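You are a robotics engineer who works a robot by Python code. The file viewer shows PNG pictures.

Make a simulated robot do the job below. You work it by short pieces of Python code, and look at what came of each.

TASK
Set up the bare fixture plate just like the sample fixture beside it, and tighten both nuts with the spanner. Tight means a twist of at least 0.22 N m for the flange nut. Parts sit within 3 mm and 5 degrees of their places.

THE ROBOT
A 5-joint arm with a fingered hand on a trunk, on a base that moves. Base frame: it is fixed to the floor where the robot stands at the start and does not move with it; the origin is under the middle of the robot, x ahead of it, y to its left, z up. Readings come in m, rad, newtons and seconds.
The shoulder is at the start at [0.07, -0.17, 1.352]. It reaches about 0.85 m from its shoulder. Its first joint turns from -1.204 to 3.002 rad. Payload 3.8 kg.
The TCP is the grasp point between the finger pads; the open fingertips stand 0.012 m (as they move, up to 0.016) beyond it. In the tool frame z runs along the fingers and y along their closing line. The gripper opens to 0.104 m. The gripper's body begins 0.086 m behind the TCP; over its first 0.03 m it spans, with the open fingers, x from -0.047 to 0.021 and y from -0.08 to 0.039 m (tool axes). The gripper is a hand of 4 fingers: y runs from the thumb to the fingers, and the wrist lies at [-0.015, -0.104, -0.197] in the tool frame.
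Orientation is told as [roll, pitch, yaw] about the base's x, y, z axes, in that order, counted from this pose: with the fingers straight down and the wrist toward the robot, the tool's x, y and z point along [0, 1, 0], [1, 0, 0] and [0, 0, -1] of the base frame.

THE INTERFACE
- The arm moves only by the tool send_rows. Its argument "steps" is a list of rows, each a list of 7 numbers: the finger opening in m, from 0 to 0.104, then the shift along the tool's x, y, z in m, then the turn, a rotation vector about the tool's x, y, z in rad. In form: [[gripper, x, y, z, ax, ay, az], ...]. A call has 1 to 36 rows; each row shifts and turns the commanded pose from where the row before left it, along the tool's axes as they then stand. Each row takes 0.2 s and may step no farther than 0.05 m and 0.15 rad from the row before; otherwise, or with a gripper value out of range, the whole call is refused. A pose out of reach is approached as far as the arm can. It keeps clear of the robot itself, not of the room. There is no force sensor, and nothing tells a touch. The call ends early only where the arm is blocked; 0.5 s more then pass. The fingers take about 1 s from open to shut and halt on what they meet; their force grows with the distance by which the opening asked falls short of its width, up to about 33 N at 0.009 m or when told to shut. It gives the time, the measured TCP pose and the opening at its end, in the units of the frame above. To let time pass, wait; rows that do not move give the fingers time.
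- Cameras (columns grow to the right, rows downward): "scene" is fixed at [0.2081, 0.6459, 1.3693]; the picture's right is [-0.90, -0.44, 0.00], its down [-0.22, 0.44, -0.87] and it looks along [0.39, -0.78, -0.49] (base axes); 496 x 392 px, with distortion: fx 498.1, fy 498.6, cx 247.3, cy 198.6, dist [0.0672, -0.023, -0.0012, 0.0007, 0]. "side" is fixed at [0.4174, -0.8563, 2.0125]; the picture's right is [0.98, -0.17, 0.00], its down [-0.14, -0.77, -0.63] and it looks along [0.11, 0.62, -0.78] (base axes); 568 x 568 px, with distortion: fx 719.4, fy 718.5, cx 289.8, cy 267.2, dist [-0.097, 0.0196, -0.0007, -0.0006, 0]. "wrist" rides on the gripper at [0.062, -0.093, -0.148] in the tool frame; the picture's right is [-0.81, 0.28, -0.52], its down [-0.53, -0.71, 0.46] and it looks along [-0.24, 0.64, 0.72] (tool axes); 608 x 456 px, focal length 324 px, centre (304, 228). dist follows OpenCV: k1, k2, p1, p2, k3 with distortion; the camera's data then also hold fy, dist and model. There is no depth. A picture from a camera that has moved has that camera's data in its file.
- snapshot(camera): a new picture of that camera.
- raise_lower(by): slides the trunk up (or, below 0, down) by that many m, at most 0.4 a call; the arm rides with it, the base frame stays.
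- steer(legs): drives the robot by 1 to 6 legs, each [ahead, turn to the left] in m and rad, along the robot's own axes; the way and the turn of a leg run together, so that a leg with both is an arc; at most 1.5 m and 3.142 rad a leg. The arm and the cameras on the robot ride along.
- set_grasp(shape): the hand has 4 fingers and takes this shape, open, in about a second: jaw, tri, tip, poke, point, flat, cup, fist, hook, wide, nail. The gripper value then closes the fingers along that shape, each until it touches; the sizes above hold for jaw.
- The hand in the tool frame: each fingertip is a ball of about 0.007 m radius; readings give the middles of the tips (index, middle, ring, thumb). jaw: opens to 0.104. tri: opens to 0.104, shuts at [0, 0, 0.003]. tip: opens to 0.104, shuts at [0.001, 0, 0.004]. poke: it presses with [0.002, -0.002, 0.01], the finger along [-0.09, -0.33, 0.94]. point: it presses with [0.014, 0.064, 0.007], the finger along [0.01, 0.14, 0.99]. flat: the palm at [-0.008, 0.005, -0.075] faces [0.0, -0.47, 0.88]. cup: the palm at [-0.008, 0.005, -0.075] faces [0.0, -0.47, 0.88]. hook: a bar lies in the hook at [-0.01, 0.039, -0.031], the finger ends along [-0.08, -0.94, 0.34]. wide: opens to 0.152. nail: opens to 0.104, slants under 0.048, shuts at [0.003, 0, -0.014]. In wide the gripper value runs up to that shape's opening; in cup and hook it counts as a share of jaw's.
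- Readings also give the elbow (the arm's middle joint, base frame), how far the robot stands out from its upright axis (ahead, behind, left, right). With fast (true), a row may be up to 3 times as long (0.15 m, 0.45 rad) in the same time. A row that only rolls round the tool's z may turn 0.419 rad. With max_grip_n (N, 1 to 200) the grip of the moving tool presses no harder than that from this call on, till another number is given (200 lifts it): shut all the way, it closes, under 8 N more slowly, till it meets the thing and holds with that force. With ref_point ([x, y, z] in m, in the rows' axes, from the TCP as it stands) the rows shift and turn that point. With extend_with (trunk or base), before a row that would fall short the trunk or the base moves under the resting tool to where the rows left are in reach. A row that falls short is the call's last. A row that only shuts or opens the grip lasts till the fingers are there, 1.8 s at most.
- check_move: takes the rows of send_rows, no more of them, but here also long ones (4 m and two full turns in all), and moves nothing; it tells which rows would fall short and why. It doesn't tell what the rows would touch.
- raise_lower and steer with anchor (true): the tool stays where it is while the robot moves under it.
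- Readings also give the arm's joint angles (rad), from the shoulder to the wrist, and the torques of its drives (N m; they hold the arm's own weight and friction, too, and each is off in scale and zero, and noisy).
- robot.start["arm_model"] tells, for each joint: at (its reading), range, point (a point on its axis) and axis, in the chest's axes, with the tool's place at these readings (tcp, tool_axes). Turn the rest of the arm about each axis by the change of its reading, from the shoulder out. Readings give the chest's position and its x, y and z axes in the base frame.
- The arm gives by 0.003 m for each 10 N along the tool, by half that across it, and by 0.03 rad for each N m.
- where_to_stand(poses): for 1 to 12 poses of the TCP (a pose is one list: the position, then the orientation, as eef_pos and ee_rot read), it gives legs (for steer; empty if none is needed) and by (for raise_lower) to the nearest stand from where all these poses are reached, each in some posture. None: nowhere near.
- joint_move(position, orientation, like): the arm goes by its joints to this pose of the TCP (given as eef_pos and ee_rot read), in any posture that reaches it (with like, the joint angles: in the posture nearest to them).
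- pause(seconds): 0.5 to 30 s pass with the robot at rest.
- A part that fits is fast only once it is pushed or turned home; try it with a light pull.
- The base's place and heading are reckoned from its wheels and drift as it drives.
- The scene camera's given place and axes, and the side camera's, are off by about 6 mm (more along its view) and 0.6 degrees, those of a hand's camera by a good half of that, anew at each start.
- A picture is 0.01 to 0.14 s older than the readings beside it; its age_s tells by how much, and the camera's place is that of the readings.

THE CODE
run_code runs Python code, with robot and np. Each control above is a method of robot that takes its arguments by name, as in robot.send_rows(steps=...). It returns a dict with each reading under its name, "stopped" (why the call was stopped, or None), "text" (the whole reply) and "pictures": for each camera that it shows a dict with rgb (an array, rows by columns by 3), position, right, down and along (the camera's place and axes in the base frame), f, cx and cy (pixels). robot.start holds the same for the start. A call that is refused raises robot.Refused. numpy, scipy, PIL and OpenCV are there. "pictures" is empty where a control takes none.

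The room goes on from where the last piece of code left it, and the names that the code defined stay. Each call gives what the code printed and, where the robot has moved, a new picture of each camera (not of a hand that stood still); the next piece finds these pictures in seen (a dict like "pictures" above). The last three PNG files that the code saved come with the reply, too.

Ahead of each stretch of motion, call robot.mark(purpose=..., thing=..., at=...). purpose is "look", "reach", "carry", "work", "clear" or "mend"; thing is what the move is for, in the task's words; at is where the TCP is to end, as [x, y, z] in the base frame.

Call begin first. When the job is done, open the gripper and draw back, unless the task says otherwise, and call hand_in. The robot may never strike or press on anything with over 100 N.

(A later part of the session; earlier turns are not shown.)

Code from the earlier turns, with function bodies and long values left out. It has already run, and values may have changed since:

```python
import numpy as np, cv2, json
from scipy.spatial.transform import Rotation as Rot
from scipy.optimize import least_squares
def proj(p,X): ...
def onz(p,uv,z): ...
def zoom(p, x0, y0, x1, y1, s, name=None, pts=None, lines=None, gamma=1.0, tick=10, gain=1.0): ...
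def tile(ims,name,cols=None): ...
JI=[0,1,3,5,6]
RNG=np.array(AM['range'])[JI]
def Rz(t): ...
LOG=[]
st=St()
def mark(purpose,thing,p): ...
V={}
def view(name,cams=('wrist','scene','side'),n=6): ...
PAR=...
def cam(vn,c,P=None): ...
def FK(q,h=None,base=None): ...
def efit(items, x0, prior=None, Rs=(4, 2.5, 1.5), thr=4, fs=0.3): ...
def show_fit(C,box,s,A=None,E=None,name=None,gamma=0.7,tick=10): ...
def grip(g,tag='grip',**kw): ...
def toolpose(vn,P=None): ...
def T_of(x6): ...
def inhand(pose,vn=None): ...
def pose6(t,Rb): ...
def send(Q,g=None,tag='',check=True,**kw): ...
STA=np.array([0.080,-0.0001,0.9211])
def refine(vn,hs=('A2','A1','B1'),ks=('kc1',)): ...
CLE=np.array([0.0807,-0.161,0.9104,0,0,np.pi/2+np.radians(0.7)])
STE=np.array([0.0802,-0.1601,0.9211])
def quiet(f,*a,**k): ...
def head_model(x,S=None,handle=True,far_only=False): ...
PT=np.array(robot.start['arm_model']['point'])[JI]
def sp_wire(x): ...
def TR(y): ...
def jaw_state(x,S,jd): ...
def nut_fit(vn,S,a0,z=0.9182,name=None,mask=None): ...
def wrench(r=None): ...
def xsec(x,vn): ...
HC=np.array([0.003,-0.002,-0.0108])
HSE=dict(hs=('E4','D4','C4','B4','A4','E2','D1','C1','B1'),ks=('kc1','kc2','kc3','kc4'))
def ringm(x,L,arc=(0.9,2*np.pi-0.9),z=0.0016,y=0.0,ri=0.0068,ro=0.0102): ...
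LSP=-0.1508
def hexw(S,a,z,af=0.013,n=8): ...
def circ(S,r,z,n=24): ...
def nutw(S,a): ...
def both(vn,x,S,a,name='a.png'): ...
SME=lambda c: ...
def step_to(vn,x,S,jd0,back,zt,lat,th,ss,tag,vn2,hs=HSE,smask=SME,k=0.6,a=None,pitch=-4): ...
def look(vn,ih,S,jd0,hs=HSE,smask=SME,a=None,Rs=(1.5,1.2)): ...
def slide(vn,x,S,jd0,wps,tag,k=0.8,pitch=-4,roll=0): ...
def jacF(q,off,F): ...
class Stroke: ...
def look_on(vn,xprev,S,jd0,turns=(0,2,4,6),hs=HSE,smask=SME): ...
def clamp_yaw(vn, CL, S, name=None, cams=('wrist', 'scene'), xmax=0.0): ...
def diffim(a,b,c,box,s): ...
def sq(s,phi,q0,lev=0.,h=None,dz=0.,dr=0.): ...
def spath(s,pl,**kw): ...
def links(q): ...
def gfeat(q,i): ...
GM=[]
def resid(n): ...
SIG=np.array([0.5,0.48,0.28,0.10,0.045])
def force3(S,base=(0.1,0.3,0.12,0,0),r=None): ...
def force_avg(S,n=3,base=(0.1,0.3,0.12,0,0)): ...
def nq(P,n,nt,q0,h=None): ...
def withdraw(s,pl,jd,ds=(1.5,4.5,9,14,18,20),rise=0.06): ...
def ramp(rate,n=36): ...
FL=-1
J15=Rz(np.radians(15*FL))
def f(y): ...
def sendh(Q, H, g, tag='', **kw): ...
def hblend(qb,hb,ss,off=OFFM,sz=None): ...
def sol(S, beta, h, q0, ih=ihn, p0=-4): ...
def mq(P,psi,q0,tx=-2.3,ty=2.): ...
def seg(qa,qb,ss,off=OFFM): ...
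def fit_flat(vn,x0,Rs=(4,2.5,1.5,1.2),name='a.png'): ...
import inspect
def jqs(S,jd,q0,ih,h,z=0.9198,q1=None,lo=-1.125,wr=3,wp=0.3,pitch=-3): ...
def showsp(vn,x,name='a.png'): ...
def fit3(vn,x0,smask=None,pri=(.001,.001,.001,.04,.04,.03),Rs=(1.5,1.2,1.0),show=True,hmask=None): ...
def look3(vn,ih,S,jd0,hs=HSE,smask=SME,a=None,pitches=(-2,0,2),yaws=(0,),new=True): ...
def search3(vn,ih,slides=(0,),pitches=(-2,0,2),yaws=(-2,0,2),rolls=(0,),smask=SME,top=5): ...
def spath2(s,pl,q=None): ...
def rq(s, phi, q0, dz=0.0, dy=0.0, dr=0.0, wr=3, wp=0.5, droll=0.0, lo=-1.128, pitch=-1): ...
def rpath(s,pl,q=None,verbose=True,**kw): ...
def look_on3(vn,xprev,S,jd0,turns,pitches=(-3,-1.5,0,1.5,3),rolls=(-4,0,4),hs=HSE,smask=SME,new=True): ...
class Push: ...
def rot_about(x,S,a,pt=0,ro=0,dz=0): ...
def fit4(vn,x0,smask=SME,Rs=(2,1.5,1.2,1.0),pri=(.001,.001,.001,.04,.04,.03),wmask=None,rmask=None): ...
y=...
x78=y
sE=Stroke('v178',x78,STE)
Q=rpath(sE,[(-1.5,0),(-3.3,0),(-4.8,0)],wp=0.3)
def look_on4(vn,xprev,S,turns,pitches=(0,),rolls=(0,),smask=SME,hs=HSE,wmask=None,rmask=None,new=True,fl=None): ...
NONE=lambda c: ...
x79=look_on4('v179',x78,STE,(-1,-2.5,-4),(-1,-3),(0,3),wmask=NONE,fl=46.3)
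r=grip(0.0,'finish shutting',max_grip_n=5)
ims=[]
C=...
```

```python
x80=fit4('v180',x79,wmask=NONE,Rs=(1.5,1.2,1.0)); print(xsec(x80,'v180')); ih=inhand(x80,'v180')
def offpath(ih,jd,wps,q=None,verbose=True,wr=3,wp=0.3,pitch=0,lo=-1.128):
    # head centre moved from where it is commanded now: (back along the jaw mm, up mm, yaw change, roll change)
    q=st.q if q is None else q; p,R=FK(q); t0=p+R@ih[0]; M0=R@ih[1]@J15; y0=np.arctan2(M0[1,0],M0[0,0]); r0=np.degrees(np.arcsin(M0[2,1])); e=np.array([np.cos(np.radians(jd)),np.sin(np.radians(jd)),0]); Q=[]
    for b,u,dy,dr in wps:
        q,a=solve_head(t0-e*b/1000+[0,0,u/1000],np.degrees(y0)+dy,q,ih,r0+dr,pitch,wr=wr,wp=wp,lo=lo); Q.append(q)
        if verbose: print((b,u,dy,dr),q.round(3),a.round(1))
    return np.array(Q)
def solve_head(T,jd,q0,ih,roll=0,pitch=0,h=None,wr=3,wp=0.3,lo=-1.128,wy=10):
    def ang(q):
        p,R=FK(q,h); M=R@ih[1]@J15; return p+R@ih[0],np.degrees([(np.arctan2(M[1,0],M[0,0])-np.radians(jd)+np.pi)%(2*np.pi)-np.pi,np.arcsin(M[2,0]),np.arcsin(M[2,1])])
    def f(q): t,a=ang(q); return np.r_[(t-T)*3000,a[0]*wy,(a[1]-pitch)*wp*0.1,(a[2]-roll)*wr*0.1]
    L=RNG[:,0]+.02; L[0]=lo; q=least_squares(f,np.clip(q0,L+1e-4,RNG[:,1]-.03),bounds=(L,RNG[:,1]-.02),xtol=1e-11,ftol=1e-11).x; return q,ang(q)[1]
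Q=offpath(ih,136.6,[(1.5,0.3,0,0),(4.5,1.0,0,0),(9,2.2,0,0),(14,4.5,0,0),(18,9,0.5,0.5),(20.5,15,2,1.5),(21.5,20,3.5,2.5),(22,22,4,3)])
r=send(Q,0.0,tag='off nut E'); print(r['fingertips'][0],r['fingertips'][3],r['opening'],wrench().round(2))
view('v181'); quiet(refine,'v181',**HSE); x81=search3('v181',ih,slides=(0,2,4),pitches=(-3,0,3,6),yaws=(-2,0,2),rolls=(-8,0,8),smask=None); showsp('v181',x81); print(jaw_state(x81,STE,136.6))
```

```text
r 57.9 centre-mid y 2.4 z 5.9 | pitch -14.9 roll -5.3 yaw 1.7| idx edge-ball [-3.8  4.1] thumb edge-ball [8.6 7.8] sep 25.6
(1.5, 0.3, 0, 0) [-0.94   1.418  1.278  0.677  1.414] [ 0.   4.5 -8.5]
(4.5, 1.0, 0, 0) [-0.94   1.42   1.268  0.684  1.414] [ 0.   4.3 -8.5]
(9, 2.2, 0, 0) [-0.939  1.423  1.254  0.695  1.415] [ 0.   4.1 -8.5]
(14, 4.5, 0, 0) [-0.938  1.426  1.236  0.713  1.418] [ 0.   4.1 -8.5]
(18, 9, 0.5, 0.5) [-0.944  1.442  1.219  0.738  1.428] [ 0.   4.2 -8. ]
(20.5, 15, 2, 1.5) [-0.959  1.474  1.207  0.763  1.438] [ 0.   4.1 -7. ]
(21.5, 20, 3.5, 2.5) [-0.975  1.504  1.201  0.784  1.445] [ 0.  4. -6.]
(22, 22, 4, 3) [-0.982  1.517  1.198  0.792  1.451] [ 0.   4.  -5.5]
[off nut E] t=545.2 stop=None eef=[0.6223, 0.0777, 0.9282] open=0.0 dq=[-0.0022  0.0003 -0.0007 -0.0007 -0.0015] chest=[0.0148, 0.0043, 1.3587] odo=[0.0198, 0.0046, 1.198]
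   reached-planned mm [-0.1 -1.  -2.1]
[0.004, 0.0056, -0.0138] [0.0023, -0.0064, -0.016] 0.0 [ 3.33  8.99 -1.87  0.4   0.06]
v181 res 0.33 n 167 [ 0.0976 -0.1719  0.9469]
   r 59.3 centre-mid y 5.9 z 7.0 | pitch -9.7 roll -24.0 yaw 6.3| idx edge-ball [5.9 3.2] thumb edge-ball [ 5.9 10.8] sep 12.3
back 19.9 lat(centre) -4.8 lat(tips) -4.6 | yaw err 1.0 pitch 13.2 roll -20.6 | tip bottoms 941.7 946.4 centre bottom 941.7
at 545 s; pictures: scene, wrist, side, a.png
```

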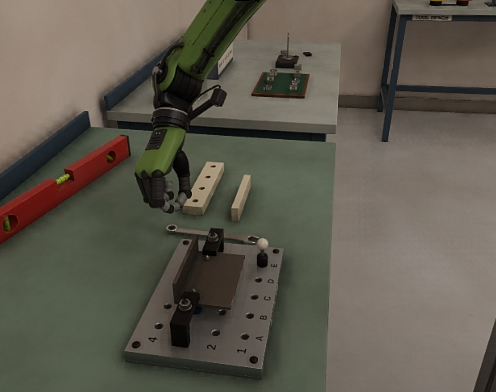

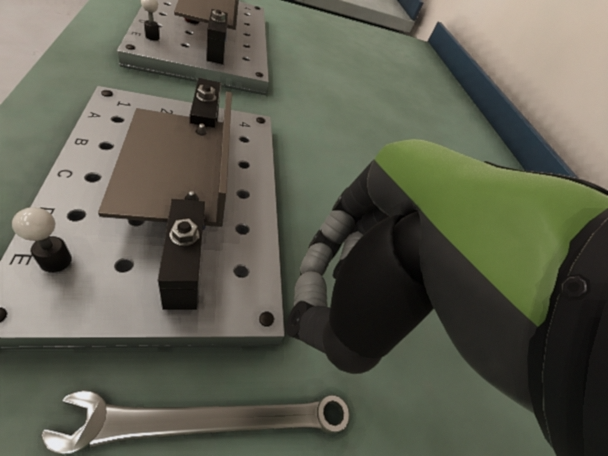

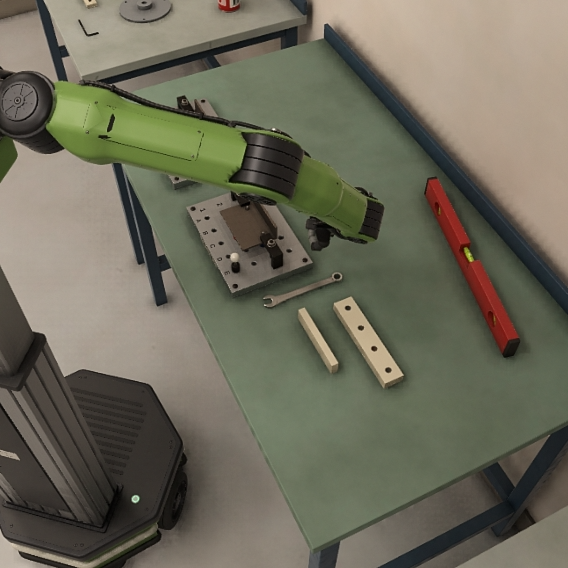

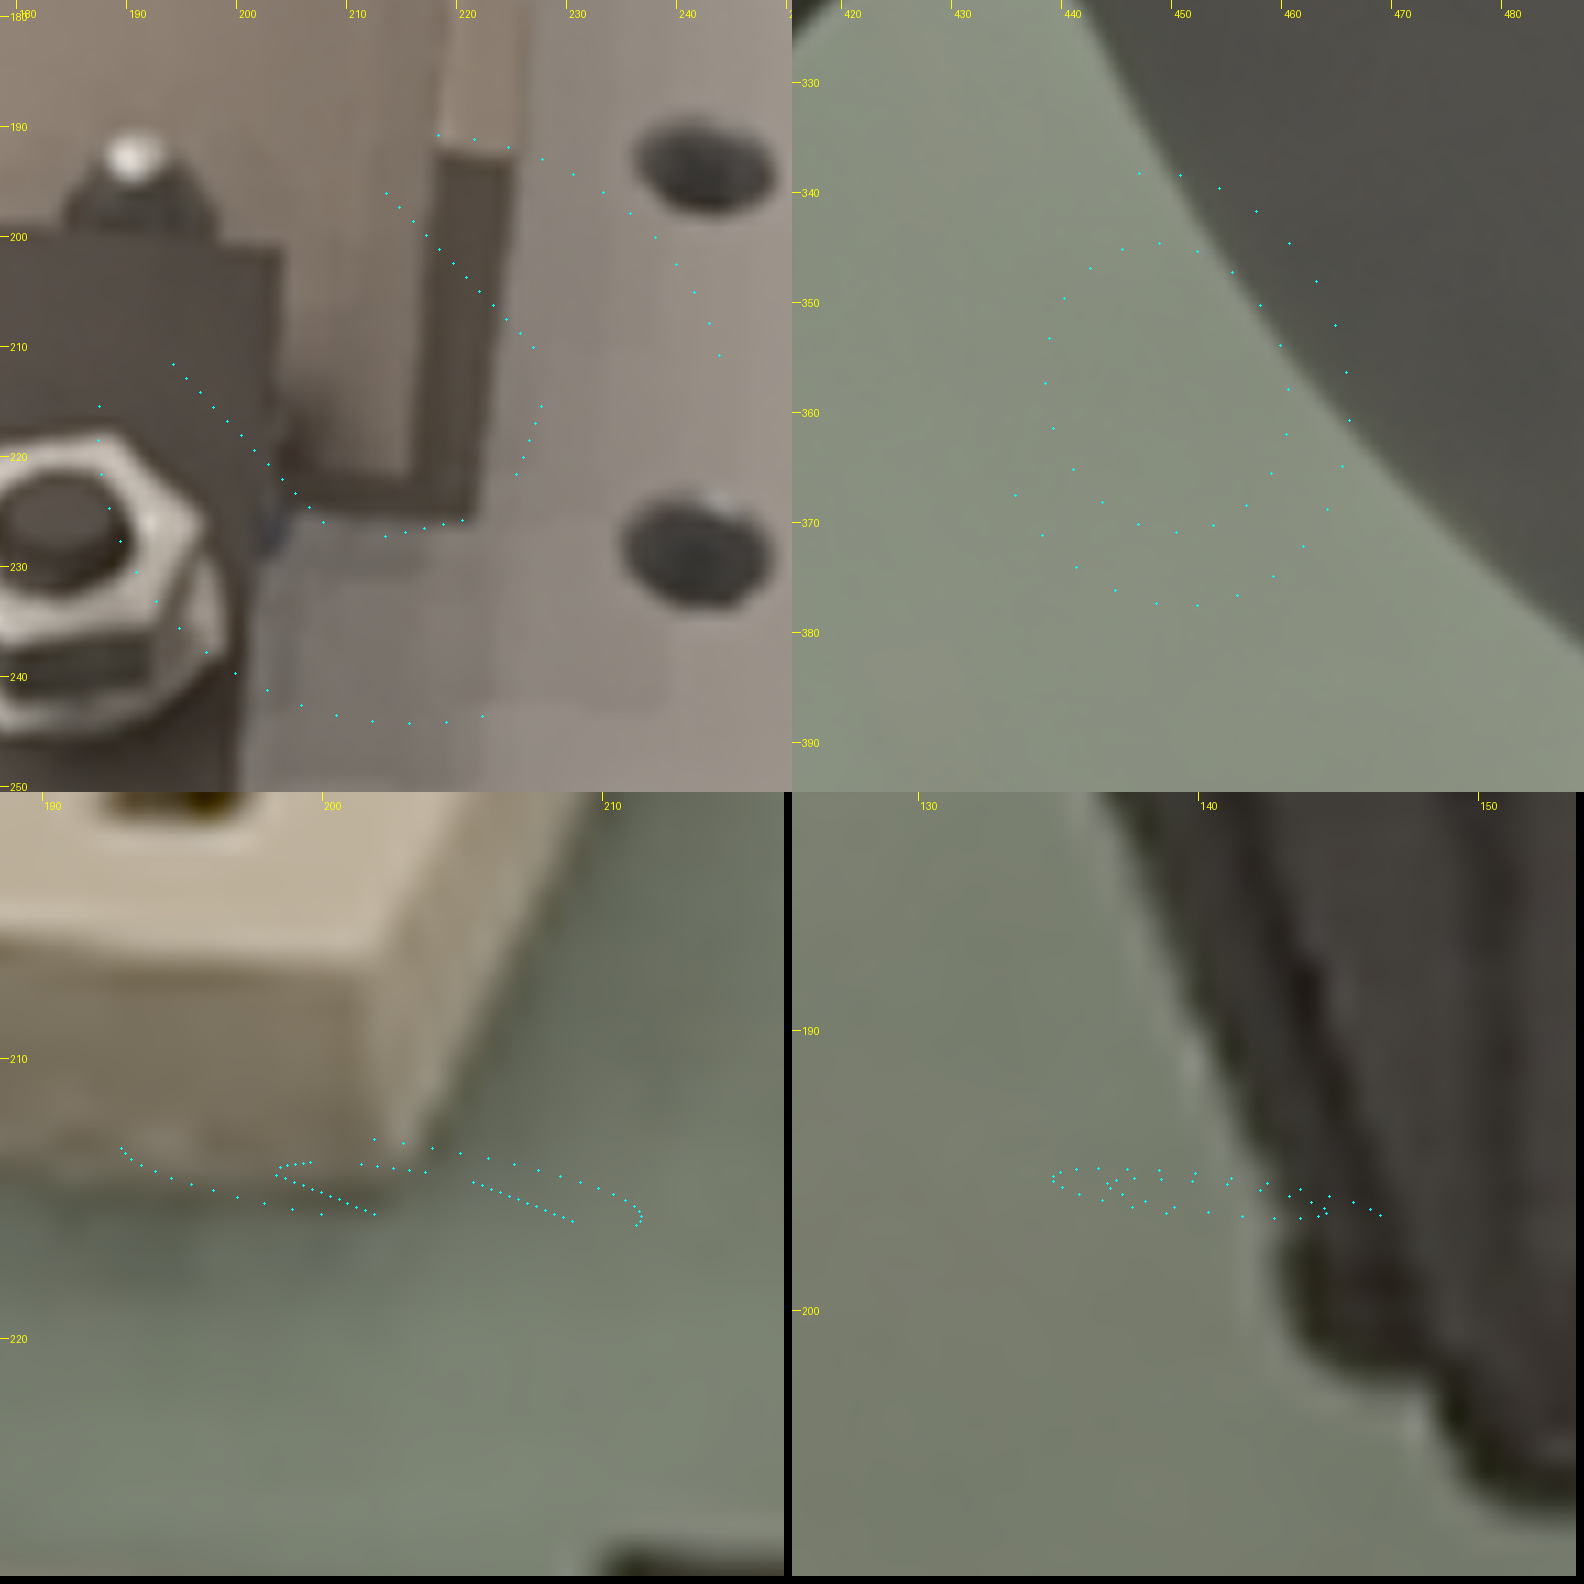

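```python
for i,e in enumerate(LOG):
    if 140<=i<=192: print(i,e['time'],e['shape'],e['tag'],e['opening'])
C=cam('v181','wrist'); zoom(C,20,370,370,456,5,gamma=.7); 
ims=[zoom(C,20,370,370,456,5,gamma=.7),zoom(cam('v181','side'),240,255,360,330,14,gamma=.7)]
tile(ims,'a.png',1)
_=nut_fit('v181',STE,46); _=nut_fit('v181',STE,44); clamp_yaw('v181',CLE,STE,name='b.png')
for vn in ('v167','v181'):
    pass
tile([zoom(cam('v167','side'),280,280,420,400,6,gamma=.8),zoom(cam('v181','side'),280,280,420,400,6,gamma=.8)],'c.png',2)
```

```text
140 398.4 nail nut2 twist 0.0218
141 402.3 nail to the spanner 0.0273
142 405.9 nail trunk 0.0273
143 407.4 nail down to the spanner 0.0276
144 407.8 nail nails on the bench 0.0278
145 408.5 nail pinch the spanner 0.0174
146 409.5 nail close on the handle 0.0076
147 410.9 nail lift the spanner 0.0048
148 412.4 nail set the spanner flat 0.0243
149 413.1 nail nails on the bench 0.0271
150 414.8 nail pinch the spanner 0.0085
151 416.1 nail lift the spanner 0.0055
152 417.2 nail seat the handle 0.0058
153 418.9 nail lift the spanner 0.0056
154 421.8 nail lay it flat 0.0284
155 422.7 tri tri 0.1001
156 425.0 tri tips on the bench 0.0227
157 427.0 tri grip the spanner 0.0039
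158 428.4 tri let go 0.0393
159 429.3 nail nail 0.0905
160 433.1 nail nails on the bench 0.0239
161 434.4 nail pinch the spanner 0.0089
162 436.0 nail lift the spanner 0.0049
163 437.9 nail lift the spanner 0.0041
164 439.1 nail trunk 0.0041
165 442.1 nail to the bridge 0.0038
166 443.8 nail lay it on the bridge 0.0044
167 446.0 nail let go 0.0288
168 446.9 tri tri 0.0933
169 452.5 tri down beside the handle 0.0238
170 454.2 tri grip the spanner 0.007
171 455.9 tri turn it back 0.0032
172 458.3 tri lay it flat 0.0363
173 459.6 tri rise 0.0394
174 460.5 nail nail 0.0986
175 462.6 nail down beside the handle 0.0229
176 463.9 nail pinch the spanner 0.0068
177 465.1 nail lift the spanner 0.006
178 466.3 nail lift the spanner 0.006
179 468.8 nail trunk 0.0058
180 472.4 nail to the E3 nut 0.0056
181 474.7 nail hover at the E3 nut 0.0056
182 476.1 nail up to the nut 0.0056
183 478.2 nail jaw onto the nut 0.0056
184 480.1 nail level the spanner 0.0
185 482.3 nail tilt to the spanner 0.0237
186 484.3 nail trunk 0.0237
187 485.8 nail down to the handle 0.0237
188 487.2 nail to depth 0.0237
189 488.9 nail shut on the handle 0.0075
190 490.2 nail ease and go deeper 0.0138
191 491.3 nail shut 0.0083
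192 492.8 nail lift the spanner 0.0076
v181 nut offset [-0.09 -0.08] flats 44.8 res 0.14
v181 nut offset [-0.1  -0.08] flats 44.9 res 0.14
v181 ['wrist yaw off 1.32 (res 0.09 n 51) shift [-0.9  0.4]', 'scene yaw off 0.58 (res 0.10 n 18) shift [-0.1  0.1]']
at 545 s; pictures: b.png, c.png
```

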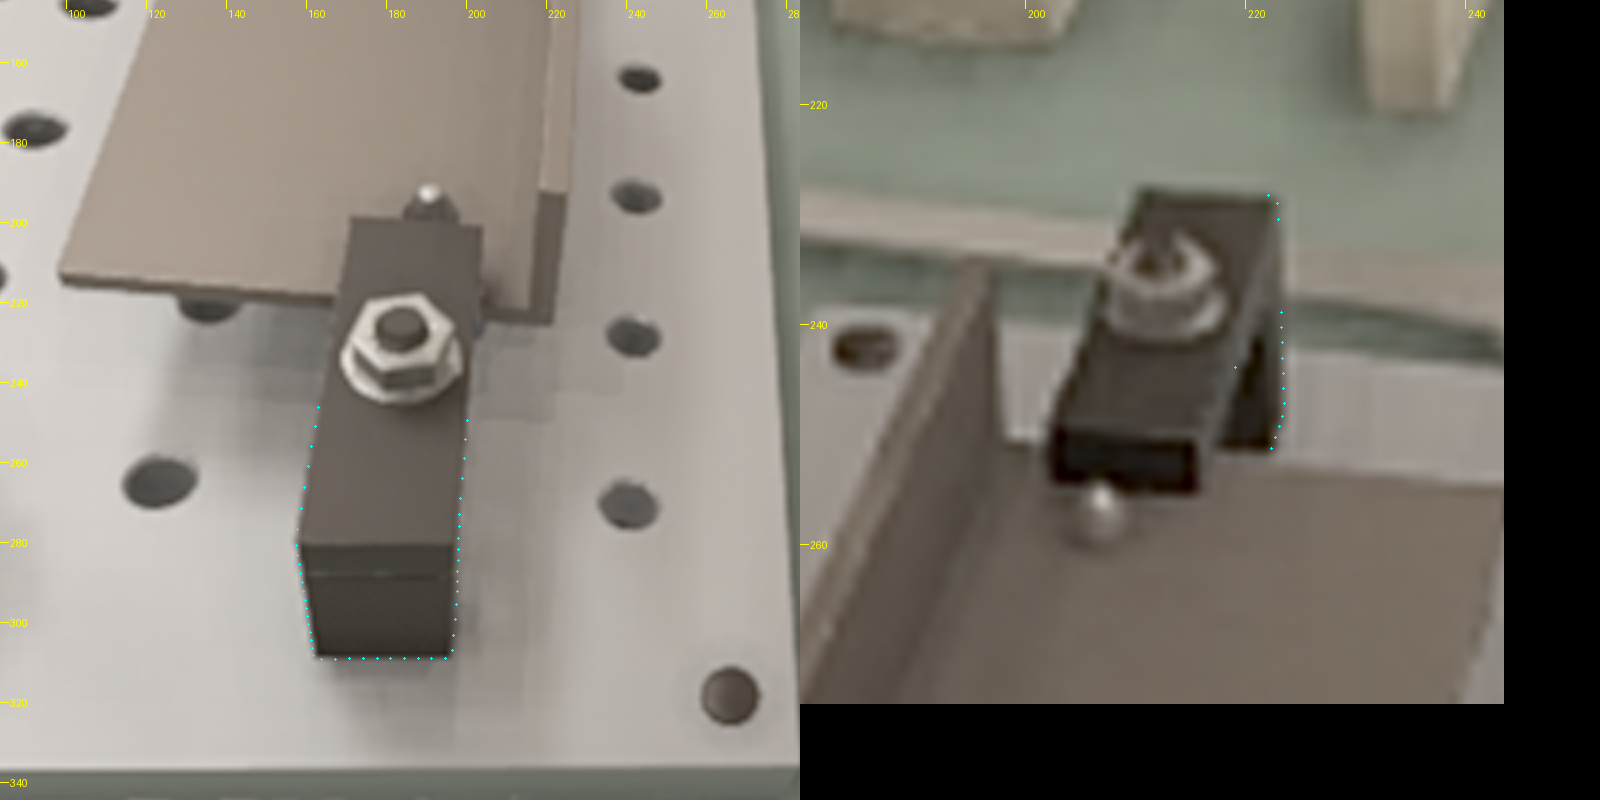

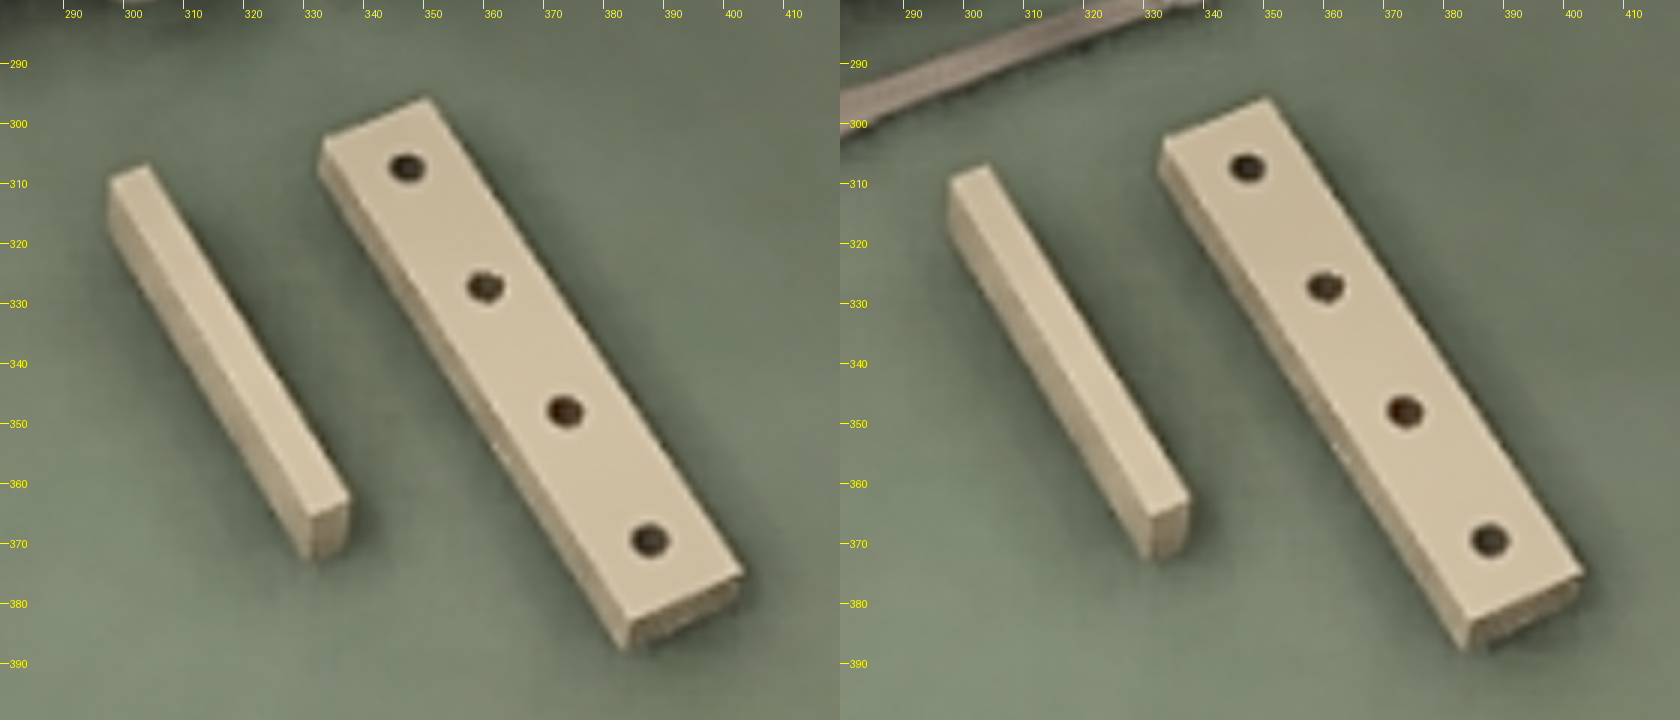

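```python
C=cam('v181','wrist'); zoom(C,30,375,360,456,5,gamma=.7,name='a.png') if 'name' in inspect.signature(zoom).parameters else None
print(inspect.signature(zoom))
Ph=onz(C,np.array([[78,421]]),0.8554); Pr=onz(C,np.array([[334,412.5]]),0.857); print(Ph,Pr,np.linalg.norm(Ph-Pr))
tips=onz(C,np.array([[63.5,400],[43,432]]),0.8554); print(tips)
print(FL,J15.round(3))
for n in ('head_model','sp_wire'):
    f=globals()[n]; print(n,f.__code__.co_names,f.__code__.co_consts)
```

```text
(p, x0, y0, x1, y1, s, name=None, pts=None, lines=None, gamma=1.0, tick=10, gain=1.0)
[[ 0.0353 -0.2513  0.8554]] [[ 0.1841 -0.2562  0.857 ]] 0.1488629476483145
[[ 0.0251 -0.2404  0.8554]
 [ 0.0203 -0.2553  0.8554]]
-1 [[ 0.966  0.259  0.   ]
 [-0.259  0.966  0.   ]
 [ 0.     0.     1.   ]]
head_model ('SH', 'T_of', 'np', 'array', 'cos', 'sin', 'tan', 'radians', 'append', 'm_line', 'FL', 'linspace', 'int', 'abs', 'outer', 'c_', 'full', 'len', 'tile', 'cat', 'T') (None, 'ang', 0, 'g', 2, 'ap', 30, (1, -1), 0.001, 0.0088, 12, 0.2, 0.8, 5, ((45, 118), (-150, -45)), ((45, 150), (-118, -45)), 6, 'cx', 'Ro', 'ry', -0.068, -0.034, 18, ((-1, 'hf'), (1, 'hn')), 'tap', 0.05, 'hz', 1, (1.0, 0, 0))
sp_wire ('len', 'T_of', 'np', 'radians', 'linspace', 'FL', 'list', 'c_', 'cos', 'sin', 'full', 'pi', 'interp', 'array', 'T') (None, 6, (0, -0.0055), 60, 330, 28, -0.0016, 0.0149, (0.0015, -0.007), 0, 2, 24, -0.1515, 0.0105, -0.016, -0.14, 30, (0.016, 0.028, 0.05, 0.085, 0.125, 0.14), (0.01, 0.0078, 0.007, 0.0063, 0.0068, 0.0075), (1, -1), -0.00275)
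at 545 s; pictures: a.png
```

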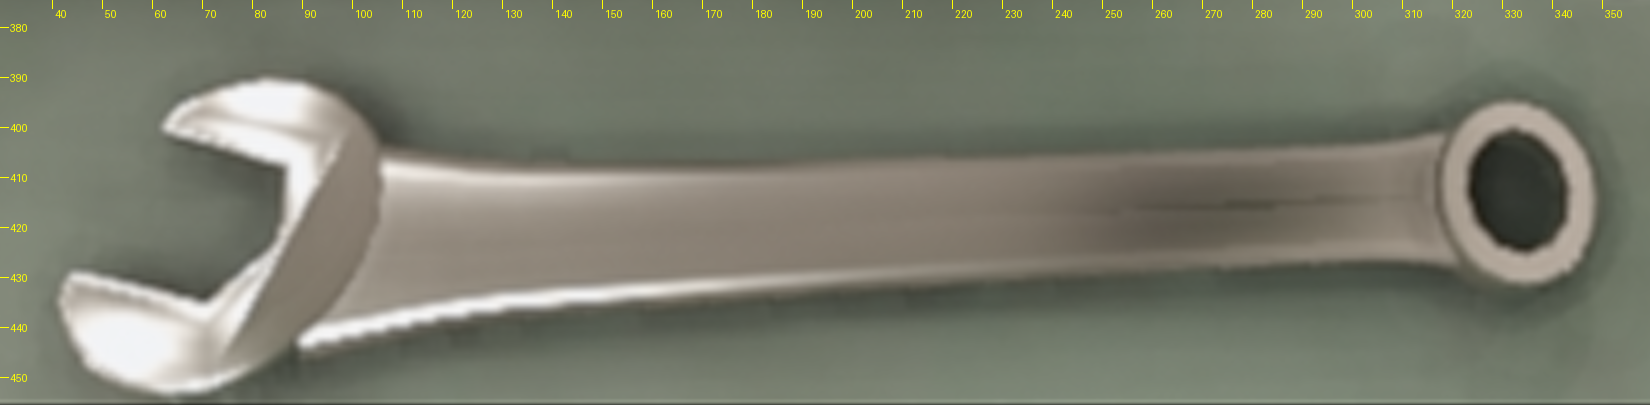

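```python
print('shoulder-ish',[ (np.array(a)).round(3) for a in (PT,)][0])
def solF(P,h,q0,up=-1):
    def f(q): p,R=FK(q,h); return np.r_[(p+R@np.array([0,0,0.003])-P)*1000,(R[:,1]-[0,0,up])*100]
    so=least_squares(f,np.clip(q0,RNG[:,0]+.031,RNG[:,1]-.031),bounds=(RNG[:,0]+.03,RNG[:,1]-.03),max_nfev=100); return so.x,np.linalg.norm(so.fun)
rng=np.random.default_rng(0)
for beta in (34,5,-22):
    P=np.r_[STA[:2]+0.09*np.array([np.cos(np.radians(beta)),np.sin(np.radians(beta))]),0.918]; print('beta',beta)
    for h in np.arange(0.95,1.49,0.07):
        S_=[]
        for k in range(25):
            q,c=solF(P,h,rng.uniform(RNG[:,0],RNG[:,1]))
            if c<0.1 and all(np.abs(q-s).max()>0.05 for s in S_): S_.append(q)
        for q in S_:
            p,R=FK(q,h); print('   h %.2f'%h,q.round(2),'tool z azimuth %.0f'%np.degrees(np.arctan2(R[1,2],R[0,2])))
```

```text
shoulder-ish [[ 0.07  -0.1    0.   ]
 [ 0.07  -0.169  0.   ]
 [ 0.215 -0.469  0.072]
 [ 0.408 -0.535 -0.126]
 [ 0.441 -0.535 -0.17 ]]
beta 34
   h 0.95 [-0.49  2.09  1.21  1.48 -1.86] tool z azimuth 128
   h 1.02 [-0.6   2.03  1.27  1.34 -1.95] tool z azimuth 126
   h 1.09 [-0.67  1.94  1.38  1.12 -1.99] tool z azimuth 119
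   h 1.09 [ 0.23  0.57  2.39 -1.88 -2.42] tool z azimuth 15
   h 1.16 [-0.71  1.8   1.53  0.78 -1.97] tool z azimuth 106
   h 1.16 [-0.9   2.23  2.33 -1.12 -0.65] tool z azimuth 31
   h 1.16 [ 0.    0.61  2.32 -1.57 -2.34] tool z azimuth 19
   h 1.23 [-0.18  0.63  2.19 -1.23 -2.34] tool z azimuth 26
   h 1.30 [-0.27  0.58  2.   -0.91 -2.41] tool z azimuth 33
   h 1.37 [-0.27  0.49  1.77 -0.64 -2.53] tool z azimuth 36
   h 1.44 [-0.21  0.4   1.49 -0.4  -2.64] tool z azimuth 38
beta 5
   h 0.95 [-0.57  2.08  1.02  1.68 -1.97] tool z azimuth 132
   h 1.02 [-0.67  2.02  1.1   1.53 -2.06] tool z azimuth 130
   h 1.09 [ 0.21  0.68  2.38 -1.94 -2.26] tool z azimuth 5
   h 1.09 [-0.73  1.93  1.21  1.31 -2.08] tool z azimuth 123
   h 1.16 [-0.76  1.8   1.35  1.01 -2.06] tool z azimuth 111
   h 1.16 [-0.05  0.73  2.32 -1.62 -2.16] tool z azimuth 11
   h 1.23 [-0.76  1.6   1.56  0.55 -2.01] tool z azimuth 92
   h 1.23 [-0.27  0.79  2.2  -1.22 -2.12] tool z azimuth 21
   h 1.23 [-0.62  1.32  2.14 -0.7  -1.73] tool z azimuth 42
   h 1.30 [-0.38  0.76  2.   -0.83 -2.21] tool z azimuth 31
   h 1.37 [-0.35  0.62  1.76 -0.57 -2.39] tool z azimuth 35
   h 1.44 [-0.27  0.49  1.48 -0.35 -2.53] tool z azimuth 36
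beta -22
   h 0.95 [-0.7   2.11  0.84  1.92 -2.17] tool z azimuth 143
   h 1.02 [-0.79  2.05  0.93  1.77 -2.25] tool z azimuth 141
   h 1.09 [-0.83  1.95  1.06  1.53 -2.24] tool z azimuth 132
   h 1.16 [-0.84  1.81  1.21  1.23 -2.2 ] tool z azimuth 120
   h 1.16 [-0.13  0.84  2.36 -1.69 -1.97] tool z azimuth 4
   h 1.23 [-0.83  1.63  1.39  0.85 -2.14] tool z azimuth 102
   h 1.30 [-0.76  1.33  1.65  0.25 -2.07] tool z azimuth 74
   h 1.37 [-0.51  0.78  1.76 -0.39 -2.26] tool z azimuth 41
   h 1.44 [-0.38  0.58  1.5  -0.26 -2.45] tool z azimuth 38
at 545 s; pictures: none, as the robot has not moved
```

```python
ks=[k for k in V if 400<V[k]['r']['time']<500]
for k in ks: print(k,V[k]['r']['time'],V[k]['r']['shape'],V[k]['r']['opening'],end=' | ')
print()
sel=[k for k in ks if V[k]['r']['opening']<0.009]
ims=[]
from PIL import Image,ImageDraw
for k in sel[:20]:
    C=cam(k,'wrist'); im=Image.fromarray(np.clip(255*(np.clip(C['rgb'],0,255)/255)**.7,0,255).astype('uint8')).crop((130,170,480,400)).resize((490,322)); ImageDraw.Draw(im).text((5,5),'%s t=%s %s %s'%(k,V[k]['r']['time'],V[k]['r']['shape'],V[k]['r']['opening']),fill=(255,255,0)); ims.append(im)
W=Image.new('RGB',(490*4,322*5))
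for i,im in enumerate(ims): W.paste(im,(490*(i%4),322*(i//4)))
W.save('a.png')
```

```text
v106 402.3 nail 0.0273 | v107 405.9 nail 0.0273 | v108 407.4 nail 0.0276 | v109 407.8 nail 0.0278 | v110 408.5 nail 0.0174 | v111 409.5 nail 0.0076 | v112 410.9 nail 0.0048 | v113 412.4 nail 0.0243 | v114 413.1 nail 0.0271 | v115 414.8 nail 0.0085 | v116 416.1 nail 0.0055 | v117 417.2 nail 0.0058 | v118 418.9 nail 0.0056 | v119 422.7 tri 0.1001 | v120 425.0 tri 0.0227 | v121 427.0 tri 0.0039 | v122 429.3 nail 0.0905 | v123 433.1 nail 0.0239 | v124 434.4 nail 0.0089 | v125 436.0 nail 0.0049 | v126 437.9 nail 0.0041 | v127 442.1 nail 0.0038 | v128 443.8 nail 0.0044 | v129 446.9 tri 0.0933 | v130 452.5 tri 0.0238 | v131 454.2 tri 0.007 | v132 455.9 tri 0.0032 | v133 458.3 tri 0.0363 | v134 460.5 nail 0.0986 | v135 462.6 nail 0.0229 | v136 463.9 nail 0.0068 | v137 465.1 nail 0.006 | v138 466.3 nail 0.006 | v139 472.4 nail 0.0056 | v140 474.7 nail 0.0056 | v141 476.1 nail 0.0056 | v142 478.2 nail 0.0056 | v143 480.1 nail 0.0 | v144 482.3 nail 0.0237 | v145 484.3 nail 0.0237 | v146 485.8 nail 0.0237 | v147 487.2 nail 0.0237 | v148 488.9 nail 0.0075 | v149 490.2 nail 0.0138 | v150 491.3 nail 0.0083 | v151 492.8 nail 0.0076 | v152 492.8 nail 0.0076 | v153 496.2 nail 0.0068 | v154 497.9 nail 0.0068 | v155 499.0 nail 0.0068 |
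at 545 s; pictures: a.png
```

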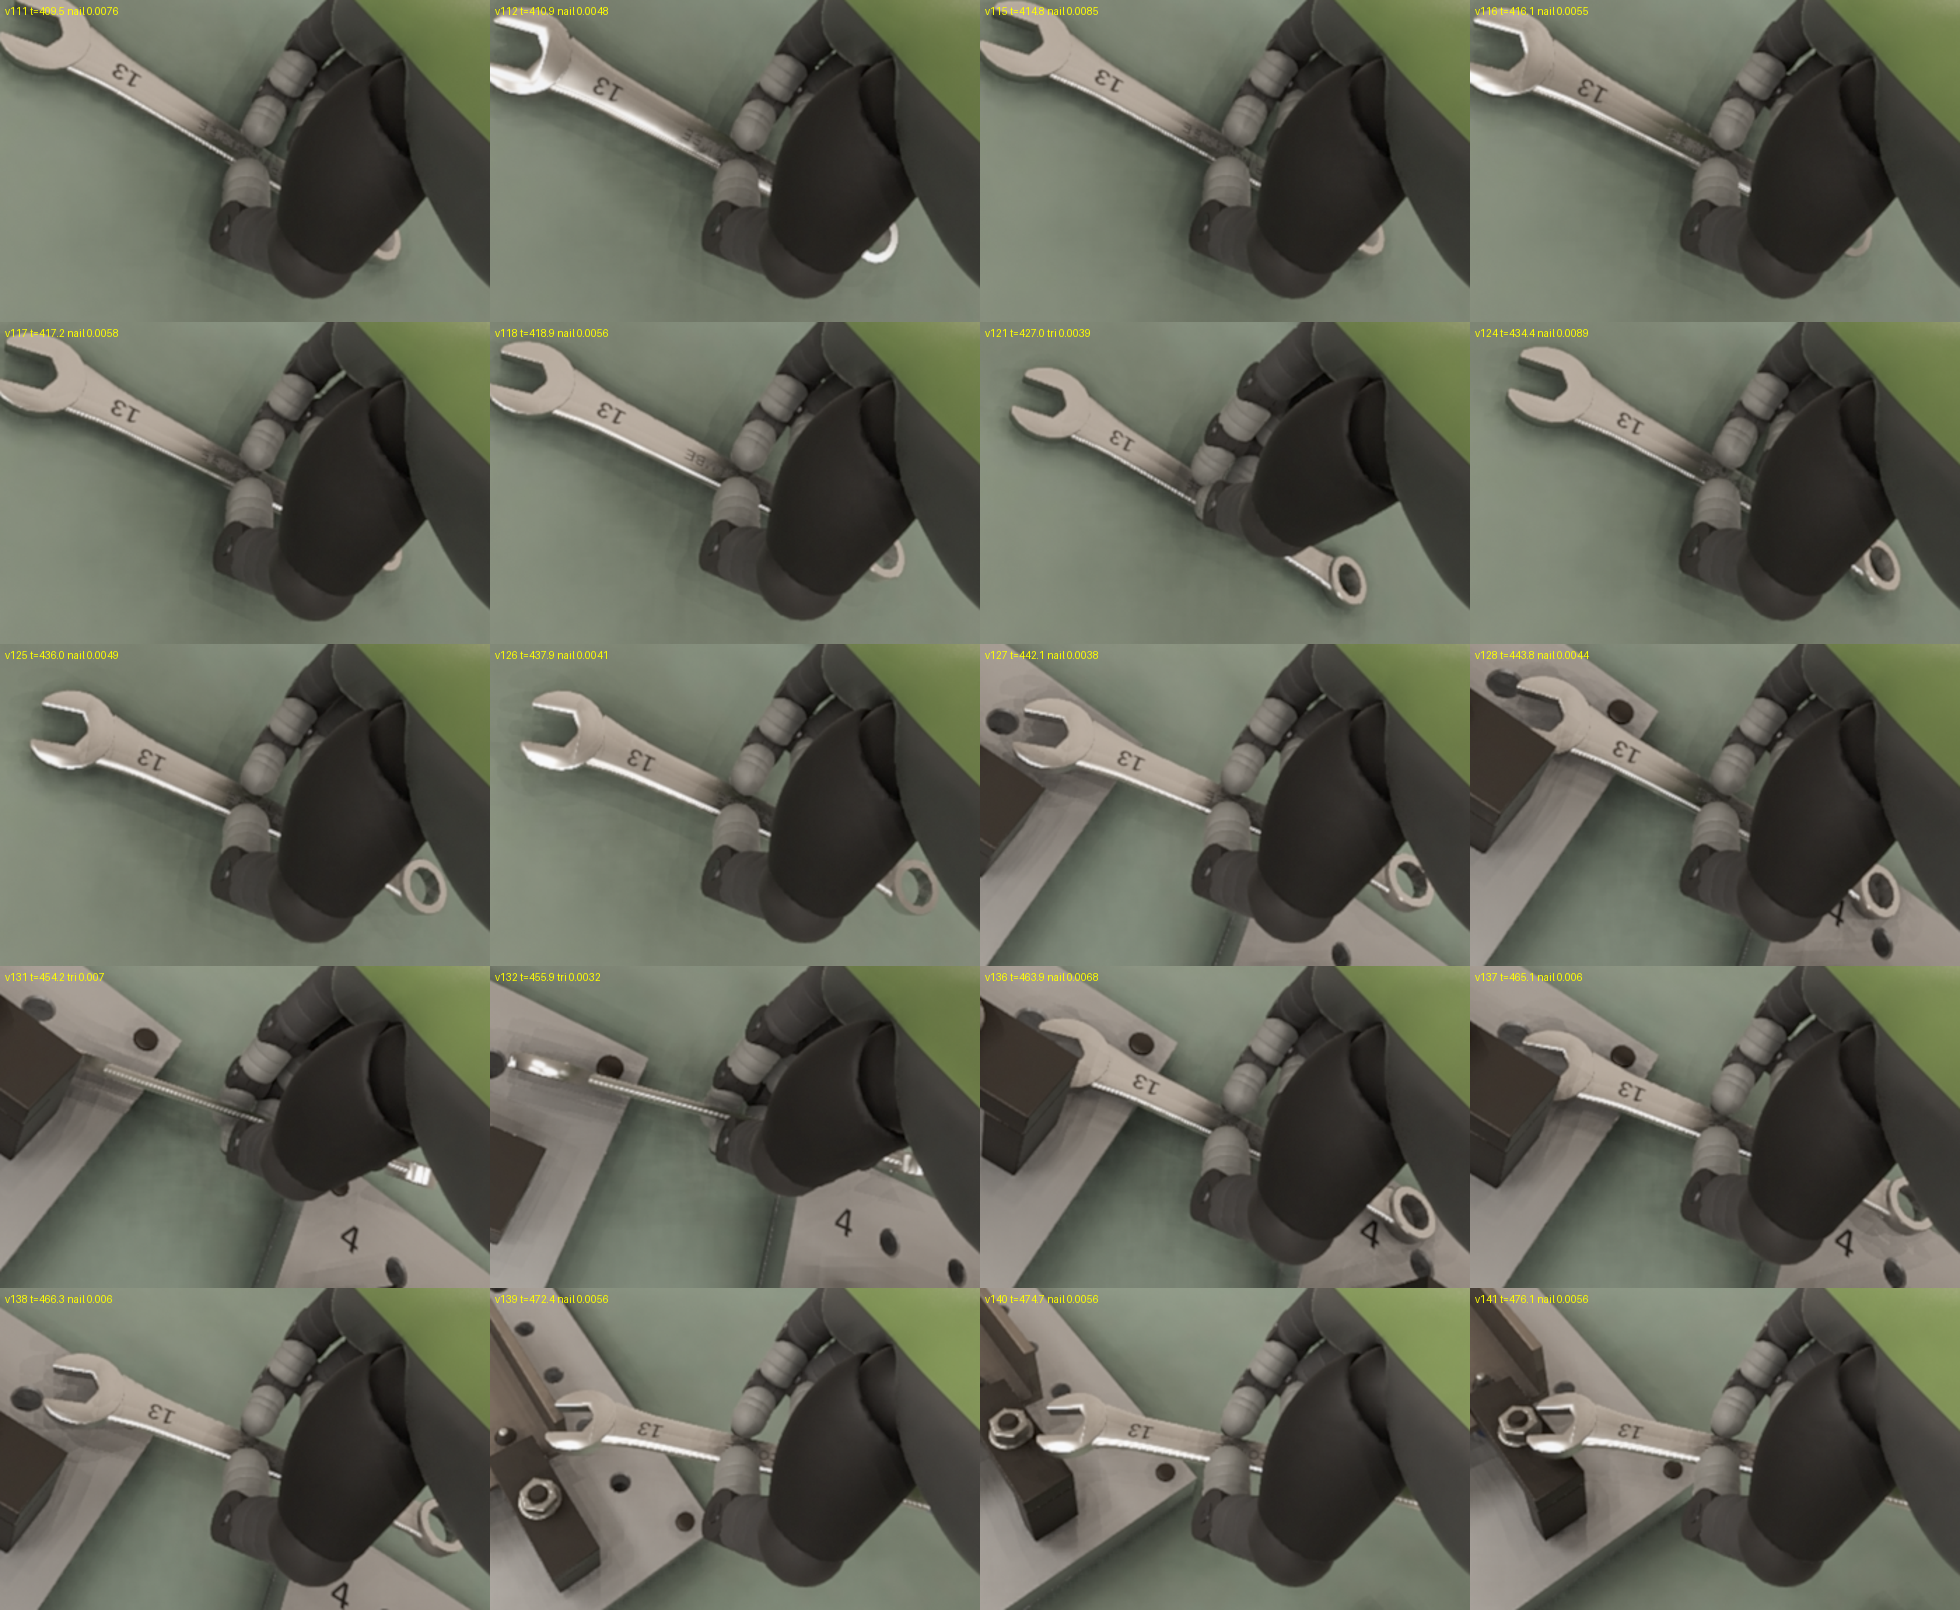

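```python
print([g.round(2) for g in GM]); print(SIG)
def resid(e):
    q=np.array(e['joint angles'])[JI]; return np.array(e['joint torques'])[JI]-np.array([np.r_[gfeat(q,i),0]@GM[i] for i in range(5)])
for i in range(178,len(LOG)):
    e=LOG[i]; d=e['q']-LOG[i-1]['q']; print(i,'%-22s'%e['tag'][:22],'res',resid(e).round(2),'moved',d.round(3),'dq',((np.array(e['joint angles'])[JI]-e['q'])*1000).round(0))
```

```text
[array([ 0.94, -0.  , -0.05,  3.95, -9.19,  2.22,  0.  ,  1.32, -1.18, -1.34,  3.49, -0.08, -0.28, -0.26,  4.09,  0.52,  0.15,  0.19,  4.1 ,  0.54,
        0.15]), array([ 3.1 , -7.27,  2.34,  2.74, -4.22,  0.14,  2.8 , -0.47,  0.85, -0.06,  3.58,  0.65,  0.08,  0.78,  3.57, -0.28,  0.2 ]), array([ 2.94, -1.32, -2.74,  0.15,  0.18, -0.35,  1.2 ,  0.31,  0.24, -0.23,  1.22, -0.15,  0.07]), array([ 0.42, -0.26, -0.33,  0.36,  0.08, -0.38,  0.03,  0.22, -0.02]), array([ 0.01,  0.09,  0.01,  0.01, -0.  ])]
[0.5   0.48  0.28  0.1   0.045]
178 lift the spanner       res [ 0.5   0.47  0.12  0.01 -0.02] moved [ 0.04   0.016  0.025 -0.066 -0.015] dq [-1. -1. -4.  4. -1.]
179 trunk                  res [ 0.66  0.47  0.5   0.03 -0.03] moved [0. 0. 0. 0. 0.] dq [ 4.  1. -0. -3. -3.]
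180 to the E3 nut          res [-0.3   0.25  0.03  0.04  0.03] moved [-1.069  0.8   -0.562  1.672  0.826] dq [-35. 147.   7. 117. 107.]
181 hover at the E3 nut    res [ 0.35  0.04 -0.15 -0.04  0.01] moved [ 0.097 -0.091 -0.171  0.314 -0.075] dq [-4.  4. -2.  2.  7.]
182 up to the nut          res [ 0.59 -0.02 -0.13  0.06 -0.04] moved [ 0.002 -0.017  0.026 -0.029 -0.002] dq [-1. -0. -6.  9.  1.]
183 jaw onto the nut       res [ 0.6  -0.61  0.91  0.4   0.01] moved [-0.003 -0.015  0.039 -0.016 -0.002] dq [ 1. -2. -3. -3. -3.]
184 level the spanner      res [ 0.59  0.02 -0.15  0.09 -0.01] moved [-0.041  0.031  0.147 -0.298 -0.06 ] dq [  7.  -5. -35.  69.   9.]
185 tilt to the spanner    res [ 0.23  0.44 -0.23 -0.01 -0.05] moved [-0.223  0.462 -0.33   0.828  0.688] dq [ 13.  -9. -48.  82.  -2.]
186 trunk                  res [-0.48 -0.51 -0.11 -0.08 -0.02] moved [ 0.016 -0.009 -0.049  0.082 -0.001] dq [-1. -1.  0. -2. -3.]
187 down to the handle     res [-0.65 -0.06 -0.11  0.    0.04] moved [-0.049  0.005  0.12  -0.189 -0.087] dq [-1.  1.  2. -1.  2.]
188 to depth               res [-0.   -0.42 -0.1  -0.09  0.04] moved [ 0.    -0.012  0.027 -0.041 -0.021] dq [-1.  4.  7. -8.  4.]
189 shut on the handle     res [-0.35 -0.34  0.25 -0.06 -0.01] moved [ 0.    -0.001  0.    -0.    -0.001] dq [-2.  3.  3. -4.  5.]
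190 ease and go deeper     res [-0.01 -0.5   0.26 -0.1  -0.04] moved [ 0.    -0.004  0.006 -0.009 -0.005] dq [ 1.  2.  4. -6.  1.]
191 shut                   res [-0.47  0.1   0.08  0.06 -0.05] moved [0. 0. 0. 0. 0.] dq [ 1.  2.  3. -6.  1.]
192 lift the spanner       res [ 0.41 -0.17  0.22  0.03  0.03] moved [ 0.051 -0.036 -0.083  0.179  0.069] dq [ 1.  0.  2. -3.  2.]
193 level over nut E       res [ 0.04  0.91  0.04 -0.12 -0.04] moved [ 0.362 -0.165 -0.046  0.211 -1.134] dq [ 2. -3. -3. -1. -2.]
194 down beside nut E      res [ 0.29  0.21  0.08 -0.07  0.  ] moved [-0.028 -0.029  0.071 -0.137 -0.214] dq [-0. -2.  1. -4.  2.]
195 to the mouth           res [-0.03  0.6   0.43  0.01 -0.02] moved [-0.006 -0.004  0.016 -0.003 -0.018] dq [-2.  4.  4. -5.  5.]
196 slide on               res [-0.07  0.13 -0.11  0.06 -0.01] moved [-0.02   0.019  0.018  0.036 -0.084] dq [ 2. -3.  2. -4. -3.]
197 jaw home               res [-0.14  0.31  0.29  0.25  0.04] moved [-0.016  0.003  0.008 -0.002  0.019] dq [ 2.  0.  3. -3. -5.]
198 stroke                 res [-1.26 -0.61 -0.3   0.35 -0.03] moved [-0.019  0.015 -0.015  0.019 -0.012] dq [-1.  1.  6. -5.  2.]
199 stroke                 res [-1.2  -1.03  0.12  0.1   0.04] moved [ 0.001 -0.02  -0.019 -0.011  0.102] dq [ 2.  2.  1.  3. -4.]
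200 stroke                 res [-1.22  0.38 -0.78 -0.01 -0.02] moved [ 0.007 -0.031 -0.024 -0.001  0.098] dq [-2.  3.  6. -3.  6.]
201 stroke                 res [-1.17 -1.03 -0.53  0.21 -0.  ] moved [ 0.013 -0.038 -0.028  0.013  0.08 ] dq [ 2. -1.  4. -3.  4.]
202 hold                   res [-1.54 -0.86 -0.26  0.17 -0.05] moved [0. 0. 0. 0. 0.] dq [ 2. -1.  4. -3.  4.]
203 hold                   res [-1.6  -0.95 -0.17  0.22 -0.02] moved [0. 0. 0. 0. 0.] dq [ 2. -1.  4. -3.  4.]
204 hold                   res [-1.71 -0.85 -0.21  0.21  0.02] moved [0. 0. 0. 0. 0.] dq [ 2. -1.  4. -3.  4.]
205 hold                   res [-1.62 -0.82 -0.37  0.22 -0.02] moved [0. 0. 0. 0. 0.] dq [ 2. -1.  4. -3.  4.]
206 hold                   res [-1.28 -0.84 -0.15  0.24 -0.01] moved [0. 0. 0. 0. 0.] dq [ 2. -1.  4. -3.  4.]
207 jaw off                res [ 0.14  0.73  0.08 -0.11 -0.05] moved [ 0.033  0.005 -0.018 -0.052  0.029] dq [ 1. -2. -2.  5.  0.]
208 over the spanner       res [-0.15  0.77 -0.61 -0.04  0.01] moved [-0.322  0.383 -0.095  0.129 -0.016] dq [-2. -1.  7. -9. -5.]
209 trunk                  res [-0.52  0.06  0.11 -0.11 -0.03] moved [0. 0. 0. 0. 0.] dq [ 0.  1. -0.  0. -2.]
210 draw the spanner clear res [ 0.4   0.31 -0.48 -0.27 -0.07] moved [ 0.064 -0.063  0.058 -0.197 -0.153] dq [-1.  4.  3.  0.  6.]
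211 to the balance point   res [-1.12  0.36  0.38 -0.57 -0.05] moved [-0.042  0.014  0.015  0.054  0.057] dq [ 1.  4. -1.  6.  9.]
212 shut                   res [-0.37 -0.56  0.52 -0.29 -0.09] moved [0. 0. 0. 0. 0.] dq [ 1.  4. -1.  4.  9.]
213 lift the spanner       res [ 0.52  0.34 -0.3   0.06  0.02] moved [-0.02   0.05  -0.072  0.138  0.096] dq [  3.   1.  10. -13.   0.]
214 trunk                  res [ 0.77  1.15 -0.48  0.16  0.03] moved [0. 0. 0. 0. 0.] dq [ 3.  1.  6. -4.  2.]
215 to nut E (2nd)         res [ 0.21  0.77 -0.26 -0.09  0.03] moved [-0.052  0.123  0.326 -0.521  0.074] dq [ 0. -4. -2.  5. -4.]
216 down behind nut E      res [ 0.65  0.17 -0.11 -0.04 -0.06] moved [ 0.013 -0.03   0.065 -0.1   -0.038] dq [-1. -2. -1. -0. -1.]
217 slide on E (2nd)       res [-0.76  0.09  0.95  0.51  0.1 ] moved [ 0.002 -0.008  0.021 -0.004 -0.004] dq [ 0. -1.  2. -6.  1.]
218 tips over the flange   res [ 0.28  0.34 -0.73  0.11 -0.  ] moved [-0.01   0.008 -0.024  0.017  0.074] dq [-0. -3.  6. -7. -5.]
219 slide on E (2nd)       res [-0.31  0.27 -0.18 -0.    0.03] moved [-0.013  0.017  0.003  0.021  0.   ] dq [-2. -1. -1. -1. -0.]
220 home on E (2nd)        res [-0.72 -0.2   0.03  0.37 -0.  ] moved [-0.008 -0.     0.029 -0.027 -0.01 ] dq [ 1. -8.  2. -5. -7.]
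221 stroke E2a             res [-1.02 -0.9  -0.2   0.06  0.05] moved [ 0.02  -0.064 -0.011 -0.024  0.137] dq [ 0. -2.  1.  1.  3.]
222 stroke E2b             res [-1.73 -0.83 -0.49  0.16  0.01] moved [ 0.015 -0.057 -0.018  0.006  0.087] dq [ 1.  3. -0.  0.  2.]
223 stroke E2c             res [-1.23 -1.16 -0.83 -0.01 -0.07] moved [ 0.001 -0.022 -0.022  0.028  0.052] dq [ 3. -3. -2.  5. -4.]
224 stroke E2d, thumb re-s res [-1.39 -0.37 -0.69 -0.02 -0.05] moved [ 0.183 -0.305 -0.1    0.134  0.033] dq [ 2. -2.  2. -5. -3.]
225 unload E2              res [-0.13  0.46  0.06 -0.07  0.03] moved [-0.027  0.054  0.022 -0.018 -0.054] dq [-1. -0.  1. -3.  1.]
226 finish shutting        res [ 0.61  0.01 -0.37 -0.02 -0.01] moved [0. 0. 0. 0. 0.] dq [-1. -0.  1. -3.  1.]
227 off nut E              res [ 0.2   0.04 -0.29 -0.04  0.  ] moved [-0.042  0.099 -0.085  0.118  0.037] dq [-2.  0. -1. -1. -2.]
at 545 s; pictures: none, as the robot has not moved
```

```python
x0=pose6(np.r_[0.0345,-0.2512,0.8554],Rz(np.radians(178.1)))
def P6f(x): t,R=TR(np.r_[x[0],x[1],0.8554,x[2],np.radians(-0.75),0]); return pose6(t,R)
Cw,Cs,Cd=cam('v181','wrist'),cam('v181','scene'),cam('v181','side')
y=efit([(Cw,lambda x,C:head_model(P6f(x),handle=False),None),(Cw,lambda x,C:ringm(P6f(x),LSP),None),(Cs,lambda x,C:ringm(P6f(x),LSP,arc=(2.0,4.6)),None)],[0.0345,-0.2512,np.radians(178.1)],[.003,.003,.05],Rs=(4,2.5,1.5,1.2),thr=3); x81=P6f(y); print(y[:2],np.degrees(y[2]),efit.res)
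ims=[show_fit(Cw,(30,375,360,456),5,np.vstack([sp_wire(x81),head_model(x81,handle=False)[0],ringm(x81,LSP)[0]]),gamma=.7)]
vn=[k for k in V if V[k]['r']['time']>519 and V[k]['r']['opening']>0.015][0]; print(vn,V[vn]['r']['opening'],V[vn]['r']['fingertips'])
C=cam(vn,'wrist'); p,R=toolpose(vn); G=np.array([p+R@[0.003,yy,zz] for yy in np.arange(0.0,0.061,0.01) for zz in np.arange(-0.08,-0.009,0.01)])
ims.append(show_fit(C,(280,140,420,290),6,G,gamma=.6)); tile(ims,'a.png',1)
def ontool(C,vn,uv,x=0.003):
    p,R=toolpose(vn); A=onz(C,np.array([uv],float),0.0)[0]; d=A-C['position']; o=R.T@(C['position']-p); d=R.T@d; return o+d*(x-o[0])/d[0]
print(proj(C,p+R@np.array([0.003,0.0173,-0.0137])))
```

```text
[ 0.0323 -0.2502] 177.59791927771522 0.2640432869179624
v165 0.0201 [[0.0028, 0.0173, -0.0137], [-0.0088, -0.0033, -0.0473], [-0.0241, -0.0064, -0.0545], [0.0033, -0.0171, -0.0152]]
[[318.7418 252.4148]]
at 545 s; pictures: a.png
```

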